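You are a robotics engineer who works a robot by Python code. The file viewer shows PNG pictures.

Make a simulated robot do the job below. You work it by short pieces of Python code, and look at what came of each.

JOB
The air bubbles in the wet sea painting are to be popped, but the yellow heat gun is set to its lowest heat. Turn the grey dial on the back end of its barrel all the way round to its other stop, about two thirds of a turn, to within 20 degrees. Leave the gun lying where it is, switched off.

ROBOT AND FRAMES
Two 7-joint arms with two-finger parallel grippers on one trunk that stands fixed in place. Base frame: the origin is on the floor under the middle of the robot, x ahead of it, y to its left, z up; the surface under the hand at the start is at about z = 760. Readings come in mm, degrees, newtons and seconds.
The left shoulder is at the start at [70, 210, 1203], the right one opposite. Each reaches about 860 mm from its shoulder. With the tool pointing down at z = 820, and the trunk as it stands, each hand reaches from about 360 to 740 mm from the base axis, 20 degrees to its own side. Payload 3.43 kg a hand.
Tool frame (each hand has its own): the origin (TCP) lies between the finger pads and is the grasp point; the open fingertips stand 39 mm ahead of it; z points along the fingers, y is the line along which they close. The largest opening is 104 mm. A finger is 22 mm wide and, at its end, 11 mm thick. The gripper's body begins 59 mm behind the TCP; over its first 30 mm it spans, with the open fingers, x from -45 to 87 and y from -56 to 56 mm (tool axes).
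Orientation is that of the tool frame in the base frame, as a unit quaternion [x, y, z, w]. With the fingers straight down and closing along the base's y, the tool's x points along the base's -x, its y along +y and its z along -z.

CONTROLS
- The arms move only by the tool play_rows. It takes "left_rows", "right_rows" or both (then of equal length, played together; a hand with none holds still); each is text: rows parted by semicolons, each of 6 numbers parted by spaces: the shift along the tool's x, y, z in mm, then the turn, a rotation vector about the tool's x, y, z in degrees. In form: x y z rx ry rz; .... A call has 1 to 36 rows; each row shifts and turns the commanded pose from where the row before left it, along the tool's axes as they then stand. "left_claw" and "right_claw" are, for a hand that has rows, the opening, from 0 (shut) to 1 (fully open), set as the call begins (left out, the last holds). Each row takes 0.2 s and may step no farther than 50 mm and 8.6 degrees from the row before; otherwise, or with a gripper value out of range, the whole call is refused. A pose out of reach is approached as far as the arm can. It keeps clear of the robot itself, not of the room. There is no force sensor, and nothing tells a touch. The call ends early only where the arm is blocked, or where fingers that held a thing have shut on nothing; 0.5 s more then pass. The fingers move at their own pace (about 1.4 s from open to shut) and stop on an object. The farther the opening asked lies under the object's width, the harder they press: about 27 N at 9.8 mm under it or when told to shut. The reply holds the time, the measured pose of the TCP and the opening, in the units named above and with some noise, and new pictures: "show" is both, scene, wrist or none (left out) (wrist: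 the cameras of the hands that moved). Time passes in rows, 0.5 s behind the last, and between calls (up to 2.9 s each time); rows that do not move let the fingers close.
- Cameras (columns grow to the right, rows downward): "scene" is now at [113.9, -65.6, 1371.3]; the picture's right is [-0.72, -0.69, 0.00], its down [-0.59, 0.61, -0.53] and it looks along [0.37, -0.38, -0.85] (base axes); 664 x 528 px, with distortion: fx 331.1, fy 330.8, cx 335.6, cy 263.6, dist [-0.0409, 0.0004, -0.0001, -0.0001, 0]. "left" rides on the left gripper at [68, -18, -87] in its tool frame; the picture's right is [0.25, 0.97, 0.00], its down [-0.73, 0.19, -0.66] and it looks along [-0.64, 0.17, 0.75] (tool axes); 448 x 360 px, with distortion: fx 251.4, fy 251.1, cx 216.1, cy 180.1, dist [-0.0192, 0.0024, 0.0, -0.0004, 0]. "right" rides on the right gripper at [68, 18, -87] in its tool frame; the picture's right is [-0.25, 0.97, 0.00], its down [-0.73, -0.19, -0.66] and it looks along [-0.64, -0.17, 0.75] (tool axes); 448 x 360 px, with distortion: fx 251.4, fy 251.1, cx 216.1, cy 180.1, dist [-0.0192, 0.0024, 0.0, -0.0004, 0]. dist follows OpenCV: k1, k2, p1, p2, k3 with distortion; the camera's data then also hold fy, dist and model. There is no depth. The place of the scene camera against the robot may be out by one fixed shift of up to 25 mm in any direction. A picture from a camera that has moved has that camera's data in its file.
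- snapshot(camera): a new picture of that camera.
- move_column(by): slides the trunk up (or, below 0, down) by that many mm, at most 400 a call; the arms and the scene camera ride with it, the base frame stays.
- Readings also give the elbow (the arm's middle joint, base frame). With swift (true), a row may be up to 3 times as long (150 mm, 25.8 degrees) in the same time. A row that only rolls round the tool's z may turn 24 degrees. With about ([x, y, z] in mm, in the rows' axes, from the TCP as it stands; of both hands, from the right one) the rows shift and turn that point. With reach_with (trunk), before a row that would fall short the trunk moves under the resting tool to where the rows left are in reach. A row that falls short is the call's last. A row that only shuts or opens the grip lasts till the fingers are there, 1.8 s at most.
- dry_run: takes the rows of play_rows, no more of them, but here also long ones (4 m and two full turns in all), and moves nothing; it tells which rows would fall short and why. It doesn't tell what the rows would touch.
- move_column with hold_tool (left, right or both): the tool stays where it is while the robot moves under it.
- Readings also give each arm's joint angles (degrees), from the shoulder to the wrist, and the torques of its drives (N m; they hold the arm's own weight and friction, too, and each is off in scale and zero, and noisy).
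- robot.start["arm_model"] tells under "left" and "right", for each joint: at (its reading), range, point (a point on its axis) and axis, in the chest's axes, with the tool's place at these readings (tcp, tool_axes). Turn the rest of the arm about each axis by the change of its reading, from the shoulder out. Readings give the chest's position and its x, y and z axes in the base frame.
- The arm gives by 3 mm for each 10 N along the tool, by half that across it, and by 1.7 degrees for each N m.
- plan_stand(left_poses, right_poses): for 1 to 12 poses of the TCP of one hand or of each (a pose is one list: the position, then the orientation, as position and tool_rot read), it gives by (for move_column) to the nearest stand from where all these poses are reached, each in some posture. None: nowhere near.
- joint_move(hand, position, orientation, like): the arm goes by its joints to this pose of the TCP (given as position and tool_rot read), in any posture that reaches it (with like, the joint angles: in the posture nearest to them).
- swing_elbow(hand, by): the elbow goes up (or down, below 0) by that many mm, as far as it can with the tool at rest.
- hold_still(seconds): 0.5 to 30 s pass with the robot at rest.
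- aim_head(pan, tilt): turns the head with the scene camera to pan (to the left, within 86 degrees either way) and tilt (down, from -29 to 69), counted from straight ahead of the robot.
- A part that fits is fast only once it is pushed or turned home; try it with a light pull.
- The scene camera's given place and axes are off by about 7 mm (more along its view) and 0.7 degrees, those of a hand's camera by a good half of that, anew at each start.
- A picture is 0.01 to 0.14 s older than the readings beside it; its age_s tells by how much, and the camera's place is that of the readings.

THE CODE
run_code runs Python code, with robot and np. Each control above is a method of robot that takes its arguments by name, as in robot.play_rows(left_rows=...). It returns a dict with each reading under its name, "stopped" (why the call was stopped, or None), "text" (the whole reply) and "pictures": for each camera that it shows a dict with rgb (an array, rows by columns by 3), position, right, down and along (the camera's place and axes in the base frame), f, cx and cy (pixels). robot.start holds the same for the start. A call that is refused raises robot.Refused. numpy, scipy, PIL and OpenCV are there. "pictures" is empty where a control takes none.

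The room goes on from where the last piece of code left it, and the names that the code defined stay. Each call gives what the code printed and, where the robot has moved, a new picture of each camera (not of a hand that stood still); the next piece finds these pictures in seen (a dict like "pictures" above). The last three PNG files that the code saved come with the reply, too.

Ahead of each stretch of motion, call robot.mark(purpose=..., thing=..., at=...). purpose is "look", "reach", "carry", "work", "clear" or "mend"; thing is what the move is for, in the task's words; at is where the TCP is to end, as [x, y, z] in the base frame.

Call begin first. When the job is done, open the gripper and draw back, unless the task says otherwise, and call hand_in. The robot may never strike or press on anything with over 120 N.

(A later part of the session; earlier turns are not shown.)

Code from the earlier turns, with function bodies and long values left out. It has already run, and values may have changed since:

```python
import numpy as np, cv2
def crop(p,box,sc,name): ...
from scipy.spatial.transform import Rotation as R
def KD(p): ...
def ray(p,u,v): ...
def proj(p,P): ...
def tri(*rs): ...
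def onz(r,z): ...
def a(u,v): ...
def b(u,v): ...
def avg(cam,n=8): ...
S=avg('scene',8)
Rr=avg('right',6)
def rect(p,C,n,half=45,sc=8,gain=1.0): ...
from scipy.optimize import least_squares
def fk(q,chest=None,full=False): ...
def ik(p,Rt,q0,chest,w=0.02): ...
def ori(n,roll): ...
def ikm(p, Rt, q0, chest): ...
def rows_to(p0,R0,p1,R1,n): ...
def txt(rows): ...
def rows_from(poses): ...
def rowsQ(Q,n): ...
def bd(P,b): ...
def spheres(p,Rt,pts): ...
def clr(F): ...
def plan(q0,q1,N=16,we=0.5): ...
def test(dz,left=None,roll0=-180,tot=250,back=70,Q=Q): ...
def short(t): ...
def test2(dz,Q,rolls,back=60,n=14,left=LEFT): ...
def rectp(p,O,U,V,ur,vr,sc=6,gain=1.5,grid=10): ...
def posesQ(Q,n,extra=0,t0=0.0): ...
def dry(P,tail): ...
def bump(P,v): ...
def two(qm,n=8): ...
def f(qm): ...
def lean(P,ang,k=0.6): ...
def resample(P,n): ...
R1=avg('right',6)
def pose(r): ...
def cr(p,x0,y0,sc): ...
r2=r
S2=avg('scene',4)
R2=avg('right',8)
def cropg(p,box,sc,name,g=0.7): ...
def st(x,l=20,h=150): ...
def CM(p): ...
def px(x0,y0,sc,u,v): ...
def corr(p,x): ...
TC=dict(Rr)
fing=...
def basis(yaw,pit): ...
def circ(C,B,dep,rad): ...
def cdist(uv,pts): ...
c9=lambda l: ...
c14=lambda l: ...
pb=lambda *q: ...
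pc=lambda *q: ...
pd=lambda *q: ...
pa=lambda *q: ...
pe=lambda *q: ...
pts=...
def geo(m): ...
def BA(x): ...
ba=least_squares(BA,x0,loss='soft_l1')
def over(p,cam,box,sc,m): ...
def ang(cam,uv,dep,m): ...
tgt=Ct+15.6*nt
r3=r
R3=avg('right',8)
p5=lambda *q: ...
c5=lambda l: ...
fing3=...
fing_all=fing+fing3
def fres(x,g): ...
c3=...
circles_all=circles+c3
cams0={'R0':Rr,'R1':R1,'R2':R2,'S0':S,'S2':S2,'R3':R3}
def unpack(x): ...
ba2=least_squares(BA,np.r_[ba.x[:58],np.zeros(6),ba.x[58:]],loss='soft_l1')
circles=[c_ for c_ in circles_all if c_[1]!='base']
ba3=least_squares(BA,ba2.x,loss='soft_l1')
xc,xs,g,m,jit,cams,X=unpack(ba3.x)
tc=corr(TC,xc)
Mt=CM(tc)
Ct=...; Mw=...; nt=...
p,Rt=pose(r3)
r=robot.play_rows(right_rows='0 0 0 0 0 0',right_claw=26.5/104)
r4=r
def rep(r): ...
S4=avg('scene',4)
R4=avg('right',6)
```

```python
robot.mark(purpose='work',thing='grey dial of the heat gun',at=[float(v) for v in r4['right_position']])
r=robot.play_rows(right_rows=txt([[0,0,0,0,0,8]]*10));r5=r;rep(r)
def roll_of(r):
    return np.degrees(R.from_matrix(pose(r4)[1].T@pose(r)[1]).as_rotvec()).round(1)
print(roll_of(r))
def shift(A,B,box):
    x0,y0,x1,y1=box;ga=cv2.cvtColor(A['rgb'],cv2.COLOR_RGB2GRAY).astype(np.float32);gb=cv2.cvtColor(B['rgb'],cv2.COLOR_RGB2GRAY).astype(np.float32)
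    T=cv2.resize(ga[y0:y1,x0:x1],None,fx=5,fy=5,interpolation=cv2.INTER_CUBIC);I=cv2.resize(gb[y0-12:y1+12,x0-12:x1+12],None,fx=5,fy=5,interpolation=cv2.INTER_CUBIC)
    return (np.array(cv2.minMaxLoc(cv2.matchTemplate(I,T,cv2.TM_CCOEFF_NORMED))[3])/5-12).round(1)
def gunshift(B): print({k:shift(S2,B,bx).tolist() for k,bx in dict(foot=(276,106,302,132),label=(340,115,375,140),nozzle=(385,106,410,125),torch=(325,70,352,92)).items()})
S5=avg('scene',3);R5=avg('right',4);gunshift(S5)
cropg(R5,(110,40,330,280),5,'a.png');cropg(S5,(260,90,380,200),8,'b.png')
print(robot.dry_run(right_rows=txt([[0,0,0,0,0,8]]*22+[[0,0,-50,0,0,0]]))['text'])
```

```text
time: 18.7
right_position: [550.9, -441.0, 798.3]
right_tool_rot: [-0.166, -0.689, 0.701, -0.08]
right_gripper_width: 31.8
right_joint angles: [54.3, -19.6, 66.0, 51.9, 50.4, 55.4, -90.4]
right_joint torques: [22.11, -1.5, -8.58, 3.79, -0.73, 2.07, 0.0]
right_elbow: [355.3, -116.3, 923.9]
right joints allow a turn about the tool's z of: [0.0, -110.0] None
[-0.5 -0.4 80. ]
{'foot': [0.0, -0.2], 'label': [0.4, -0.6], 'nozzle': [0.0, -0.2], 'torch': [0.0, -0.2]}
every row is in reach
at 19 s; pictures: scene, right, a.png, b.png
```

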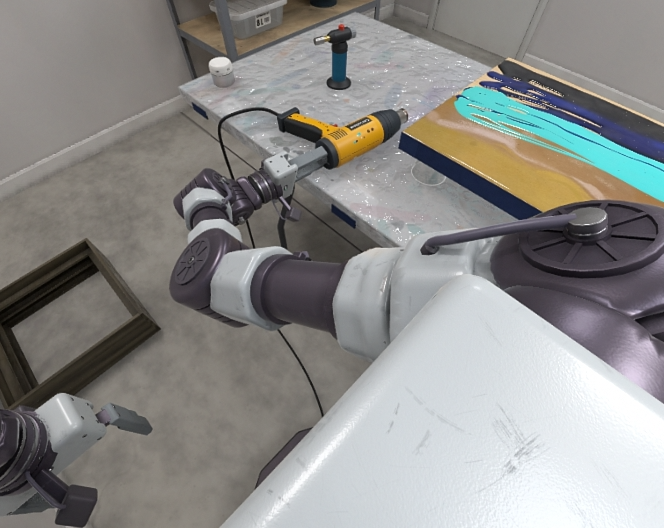

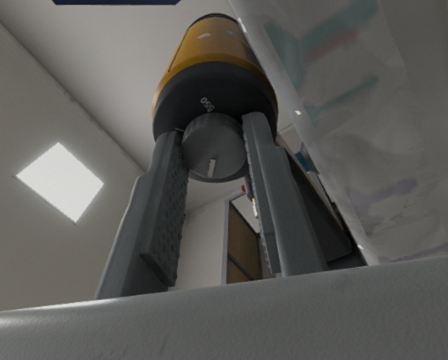

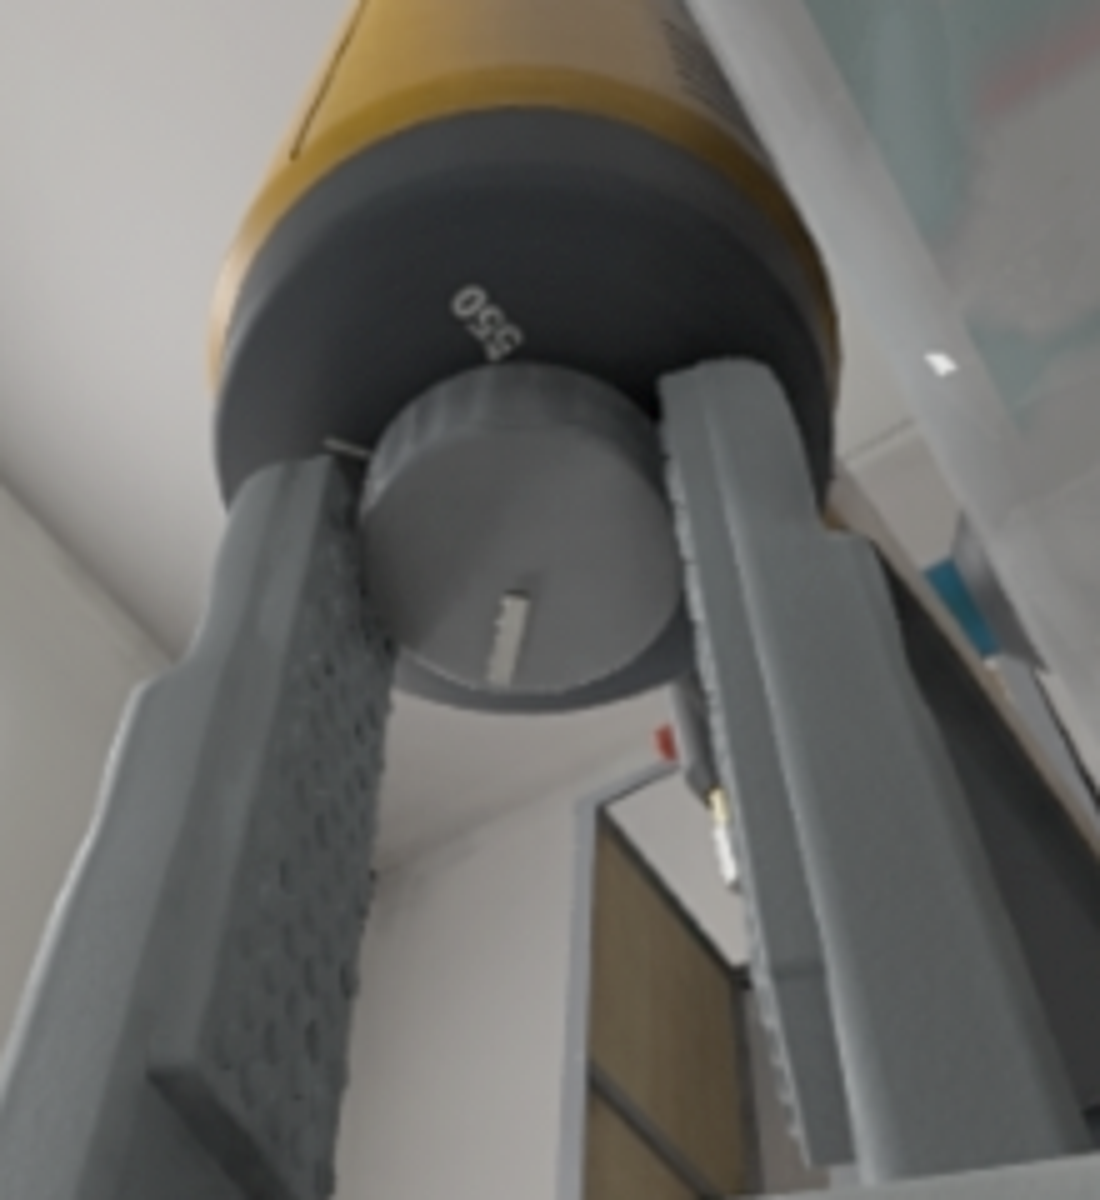

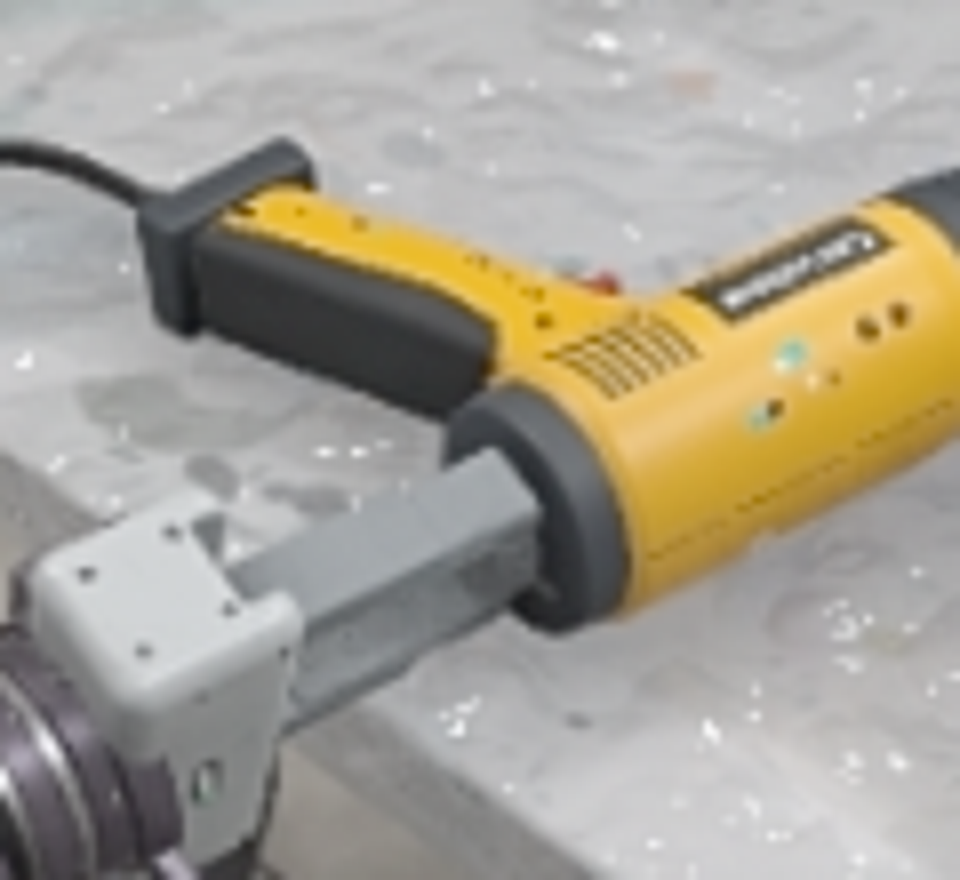

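```python
p,Rt=pose(r5)
PP=[(p+np.array([0,0,-1.0])*min(1,i/3),Rt@R.from_euler('z',8*i,degrees=True).as_matrix()) for i in range(20)]
rw=rows_from(PP)
t=robot.dry_run(right_rows=txt(rw+[[0,0,0,0,0,8]]*2))['text'];print(t);assert t=='every row is in reach'
r=robot.play_rows(right_rows=txt(rw));r6=r;rep(r);print(roll_of(r))
S6=avg('scene',3);R6=avg('right',4);gunshift(S6)
cropg(R6,(110,40,330,280),5,'a.png');cropg(S6,(260,90,380,200),8,'b.png')
```

```text
every row is in reach
time: 22.9
right_position: [551.3, -441.2, 797.2]
right_tool_rot: [0.707, 0.003, -0.095, 0.701]
right_gripper_width: 31.8
right_joint angles: [54.5, -19.9, 67.3, 52.3, 48.8, 56.4, 60.5]
right_joint torques: [22.55, -0.26, -8.67, 3.03, -1.01, 1.45, 0.05]
right_elbow: [354.8, -113.6, 927.2]
right joints allow a turn about the tool's z of: [0.0, -270.0] None
[  -0.1   -0.5 -128.1]
{'foot': [-0.4, 0.2], 'label': [0.8, -0.6], 'nozzle': [0.0, -0.6], 'torch': [0.0, -0.4]}
at 23 s; pictures: scene, right, a.png, b.png
```

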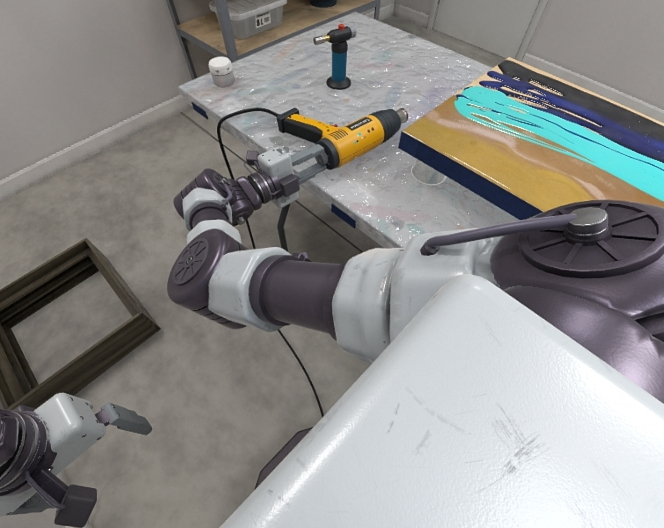

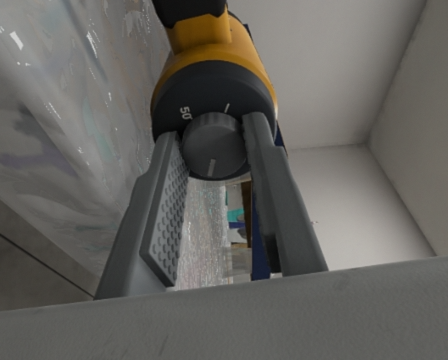

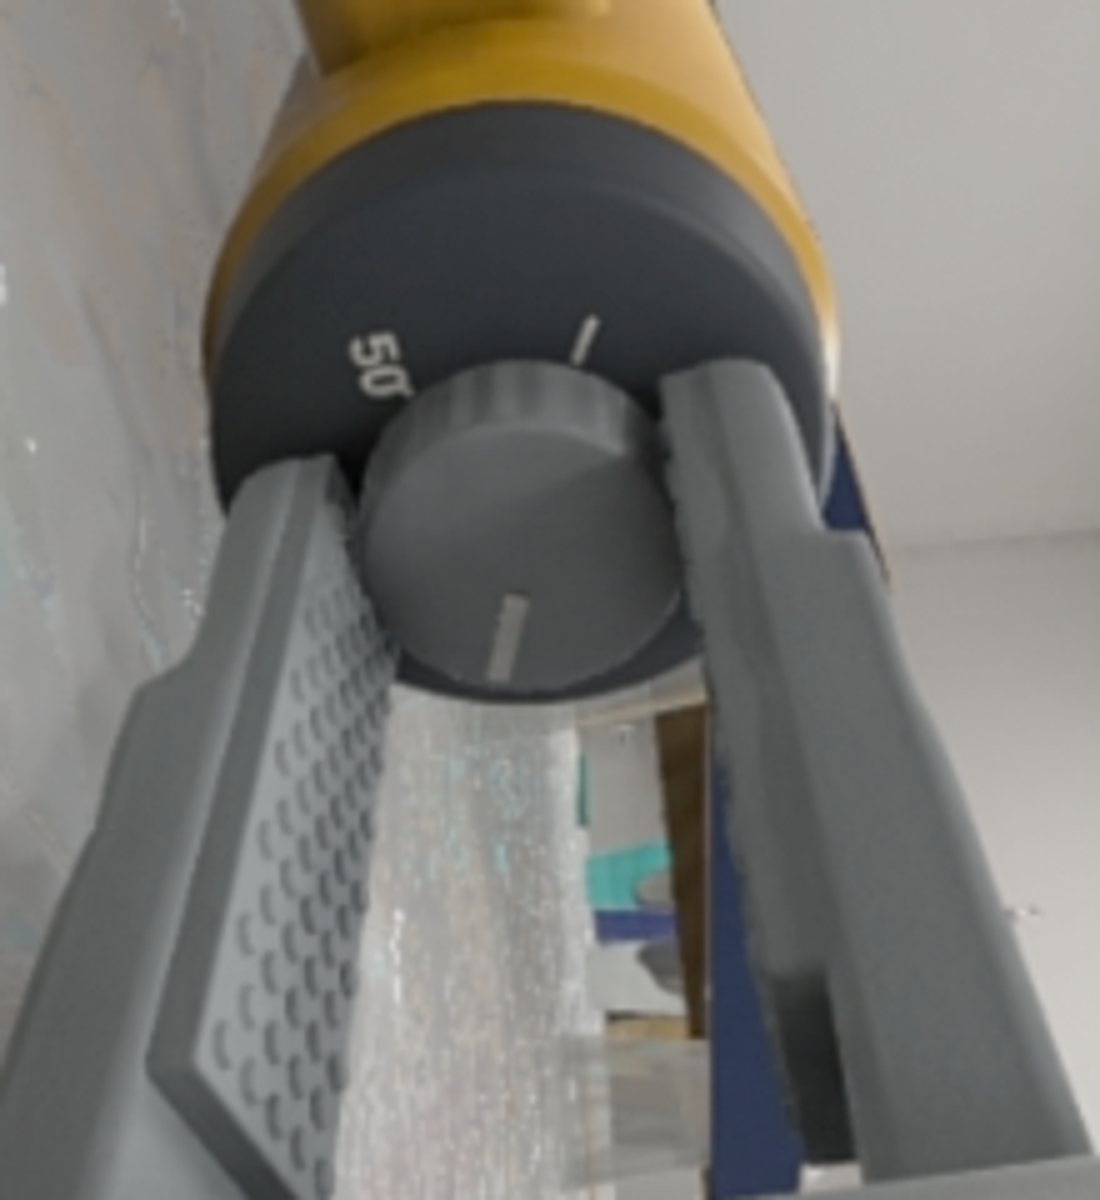

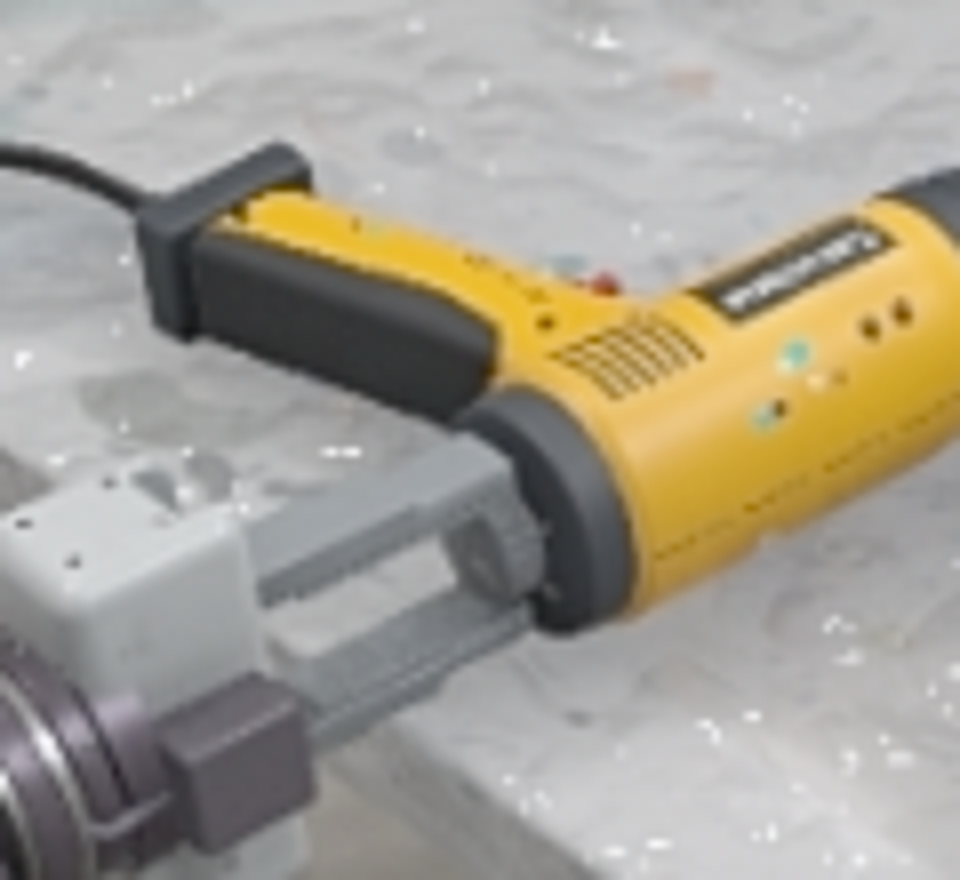

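```python
def tang(uv,z,c=(0,0)):
    o,d=ray(tc,*uv);P=o+d*(z-o[2])/d[2];return round(float(np.degrees(np.arctan2(P[1]-c[1],P[0]-c[0]))),1),round(float(np.hypot(P[0]-c[0],P[1]-c[1])),1)
print('R4 t3',tang(p5(563,313),27),'300',tang(p5(388,405),27),'ptr',tang(p5(503,680),13))
print('R5 t3',tang(p5(328,443),27),'550',tang(p5(490,355),27),'ptr',tang(p5(501,680),13))
print('R6 t1',tang(p5(594,319),27),'50',tang(p5(406,392),27),'ptr',tang(p5(501,677),13))
r=robot.play_rows(right_rows='0 0 0 0 0 4; 0 0 0 0 0 3; 0 0 0 0 0 2');r7=r;rep(r);print(roll_of(r))
S7=avg('scene',3);R7=avg('right',4);gunshift(S7)
cropg(R7,(110,40,330,280),5,'a.png');cropg(S7,(260,90,380,200),8,'b.png')
```

```text
R4 t3 (25.8, 20.4) 300 (-36.2, 16.7) ptr (-157.2, 12.9)
R5 t3 (-57.0, 20.2) 550 (4.2, 16.0) ptr (-156.3, 12.9)
R6 t1 (34.0, 20.6) 50 (-28.3, 16.3) ptr (-156.1, 12.6)
time: 23.8
right_position: [551.1, -440.0, 797.1]
right_tool_rot: [0.704, -0.051, -0.043, 0.707]
right_gripper_width: 31.8
right_joint angles: [54.7, -19.8, 68.0, 51.8, 48.3, 57.3, 68.9]
right_joint torques: [23.34, -0.74, -9.05, 3.48, -1.25, 1.59, 0.22]
right_elbow: [356.0, -118.1, 923.7]
right joints allow a turn about the tool's z of: [0.0, -280.0] None
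[  -0.4   -0.4 -119.4]
{'foot': [-0.2, -0.6], 'label': [1.0, 0.0], 'nozzle': [0.4, -0.6], 'torch': [0.0, -0.4]}
at 24 s; pictures: scene, right, a.png, b.png
```

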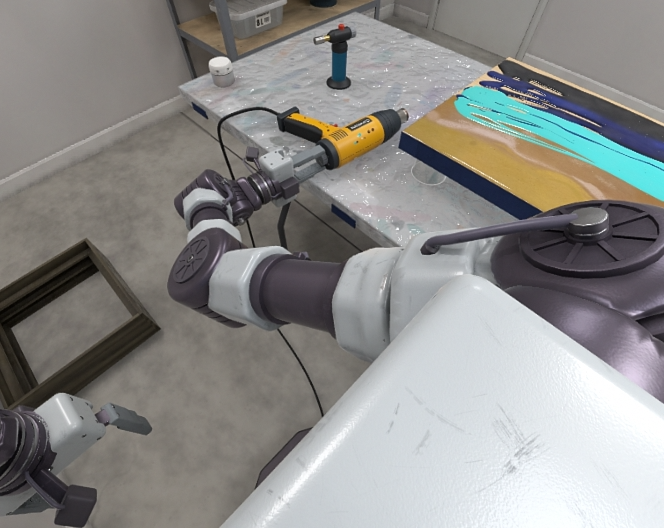

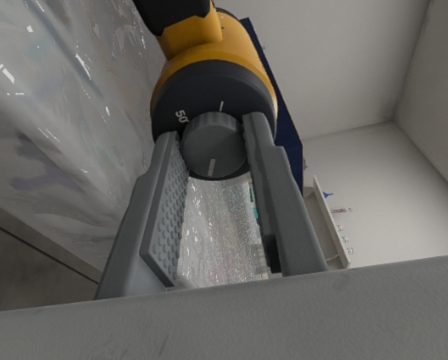

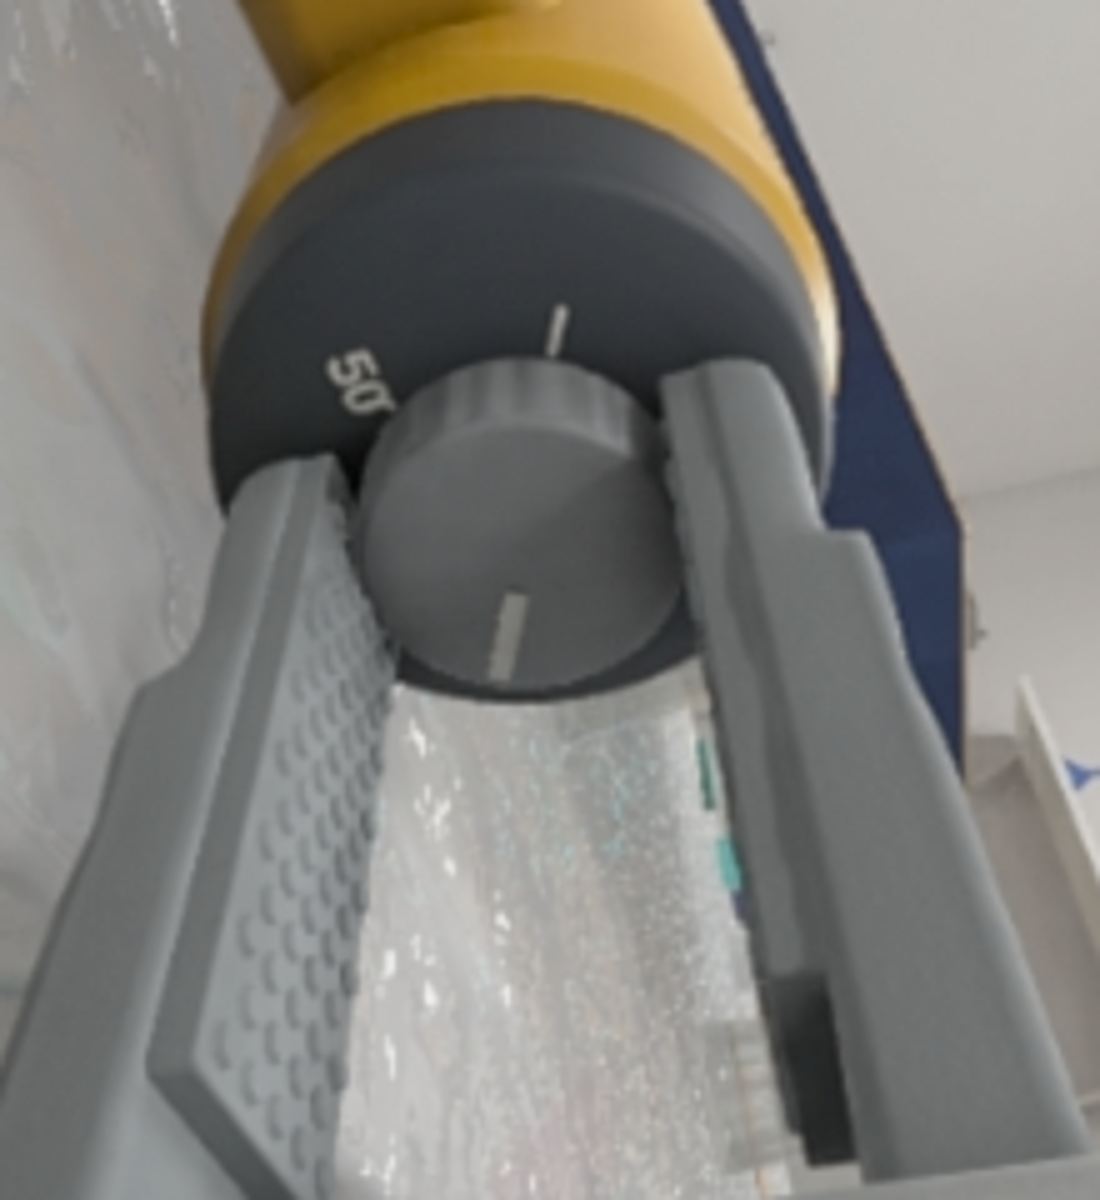

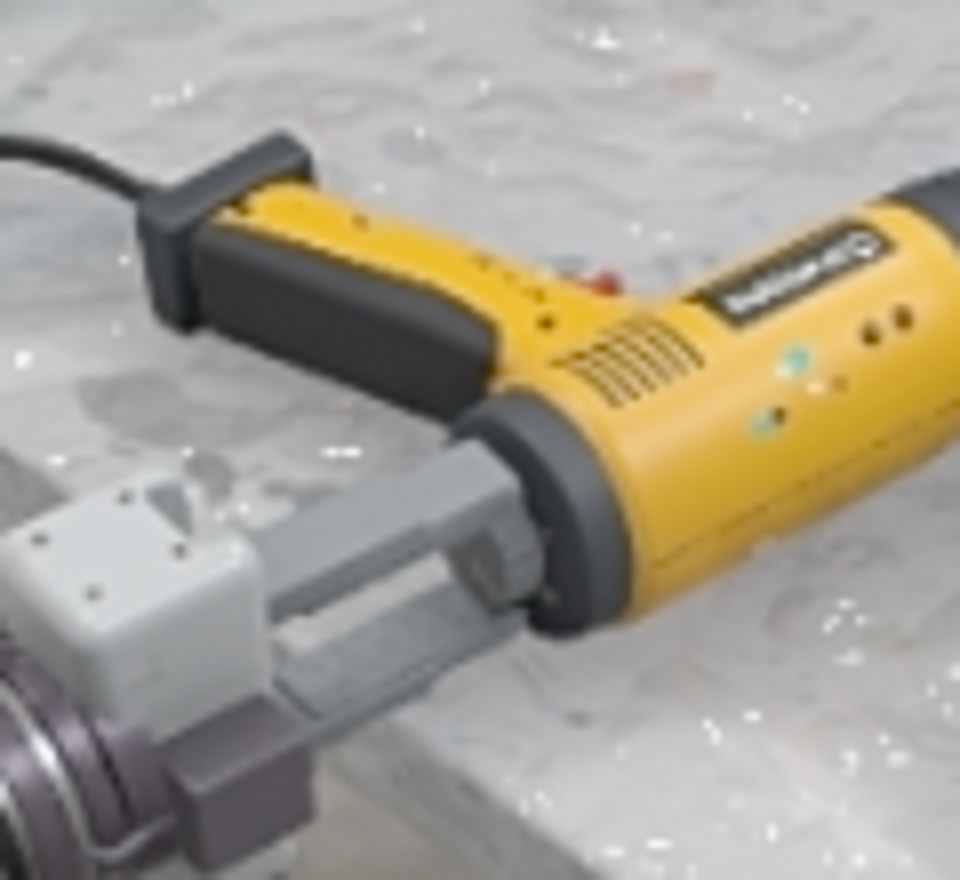

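```python
print('R7 t1',tang(p5(562,308),27))
rw=[[0,0,0,0,0,0],[0,0,-6,0,0,0],[0,0,-12,0,0,0],[0,0,-16,0,0,0],[0,0,-16,0,0,0],[0,0,-14,0,0,0],[0,0,-8,0,0,0]]
t=robot.dry_run(right_rows=txt(rw))['text'];print(t)
if t=='every row is in reach':
    p,Rt=pose(r7)
    robot.mark(purpose='clear',thing='grey dial of the heat gun',at=[float(v) for v in p+Rt@[0,0,-72]])
    r=robot.play_rows(right_rows=txt(rw),right_claw=37.5/104);r8=r;rep(r)
    S8=avg('scene',4);R8=avg('right',6);gunshift(S8)
    cropg(R8,(130,10,300,180),6,'a.png');cropg(S8,(260,90,420,200),7,'b.png')
```

```text
R7 t1 (25.2, 20.8)
every row is in reach
time: 27.6
right_position: [561.4, -369.3, 796.8]
right_tool_rot: [0.701, -0.05, -0.038, 0.71]
right_gripper_width: 37.0
right_joint angles: [61.3, -18.1, 75.9, 32.1, 67.9, 73.0, 90.7]
right_joint torques: [22.02, -1.7, -6.26, 1.28, 0.01, 1.02, 0.02]
right_elbow: [379.1, -126.3, 957.0]
right joints allow a turn about the tool's z of: [20.0, -270.0] None
{'foot': [-0.2, 0.8], 'label': [0.6, 0.2], 'nozzle': [0.0, 0.0], 'torch': [0.0, 0.2]}
at 28 s; pictures: scene, right, a.png, b.png
```

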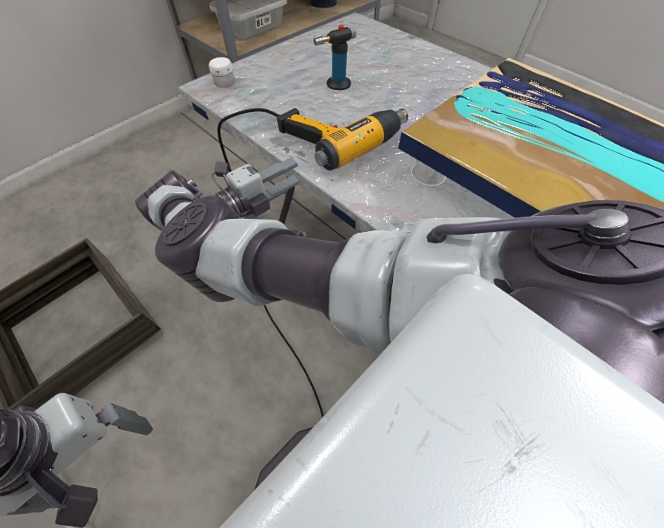

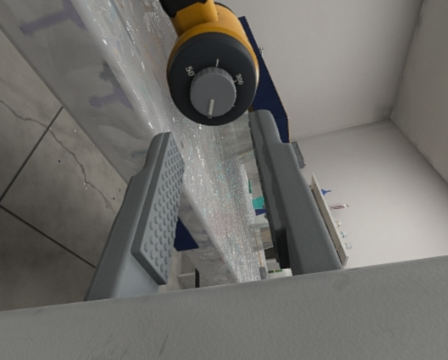

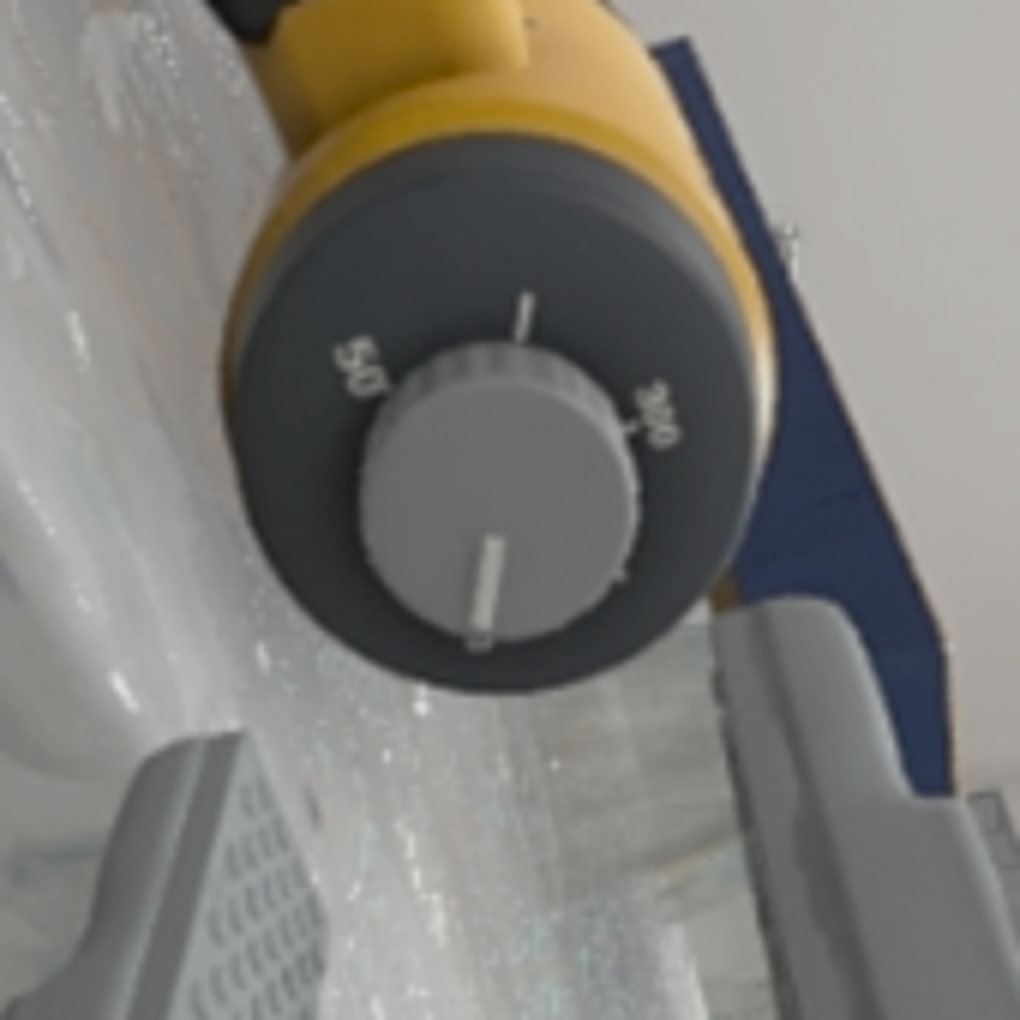

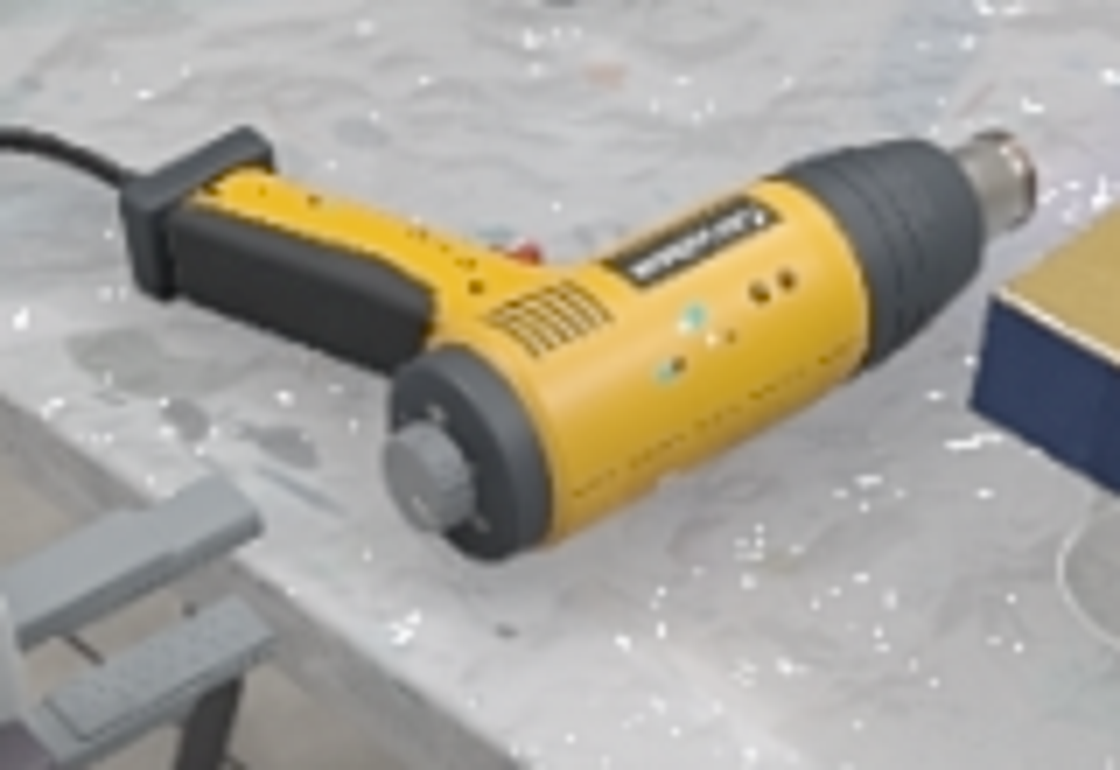

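Request:
hand_in()

```text
Handed in.
```

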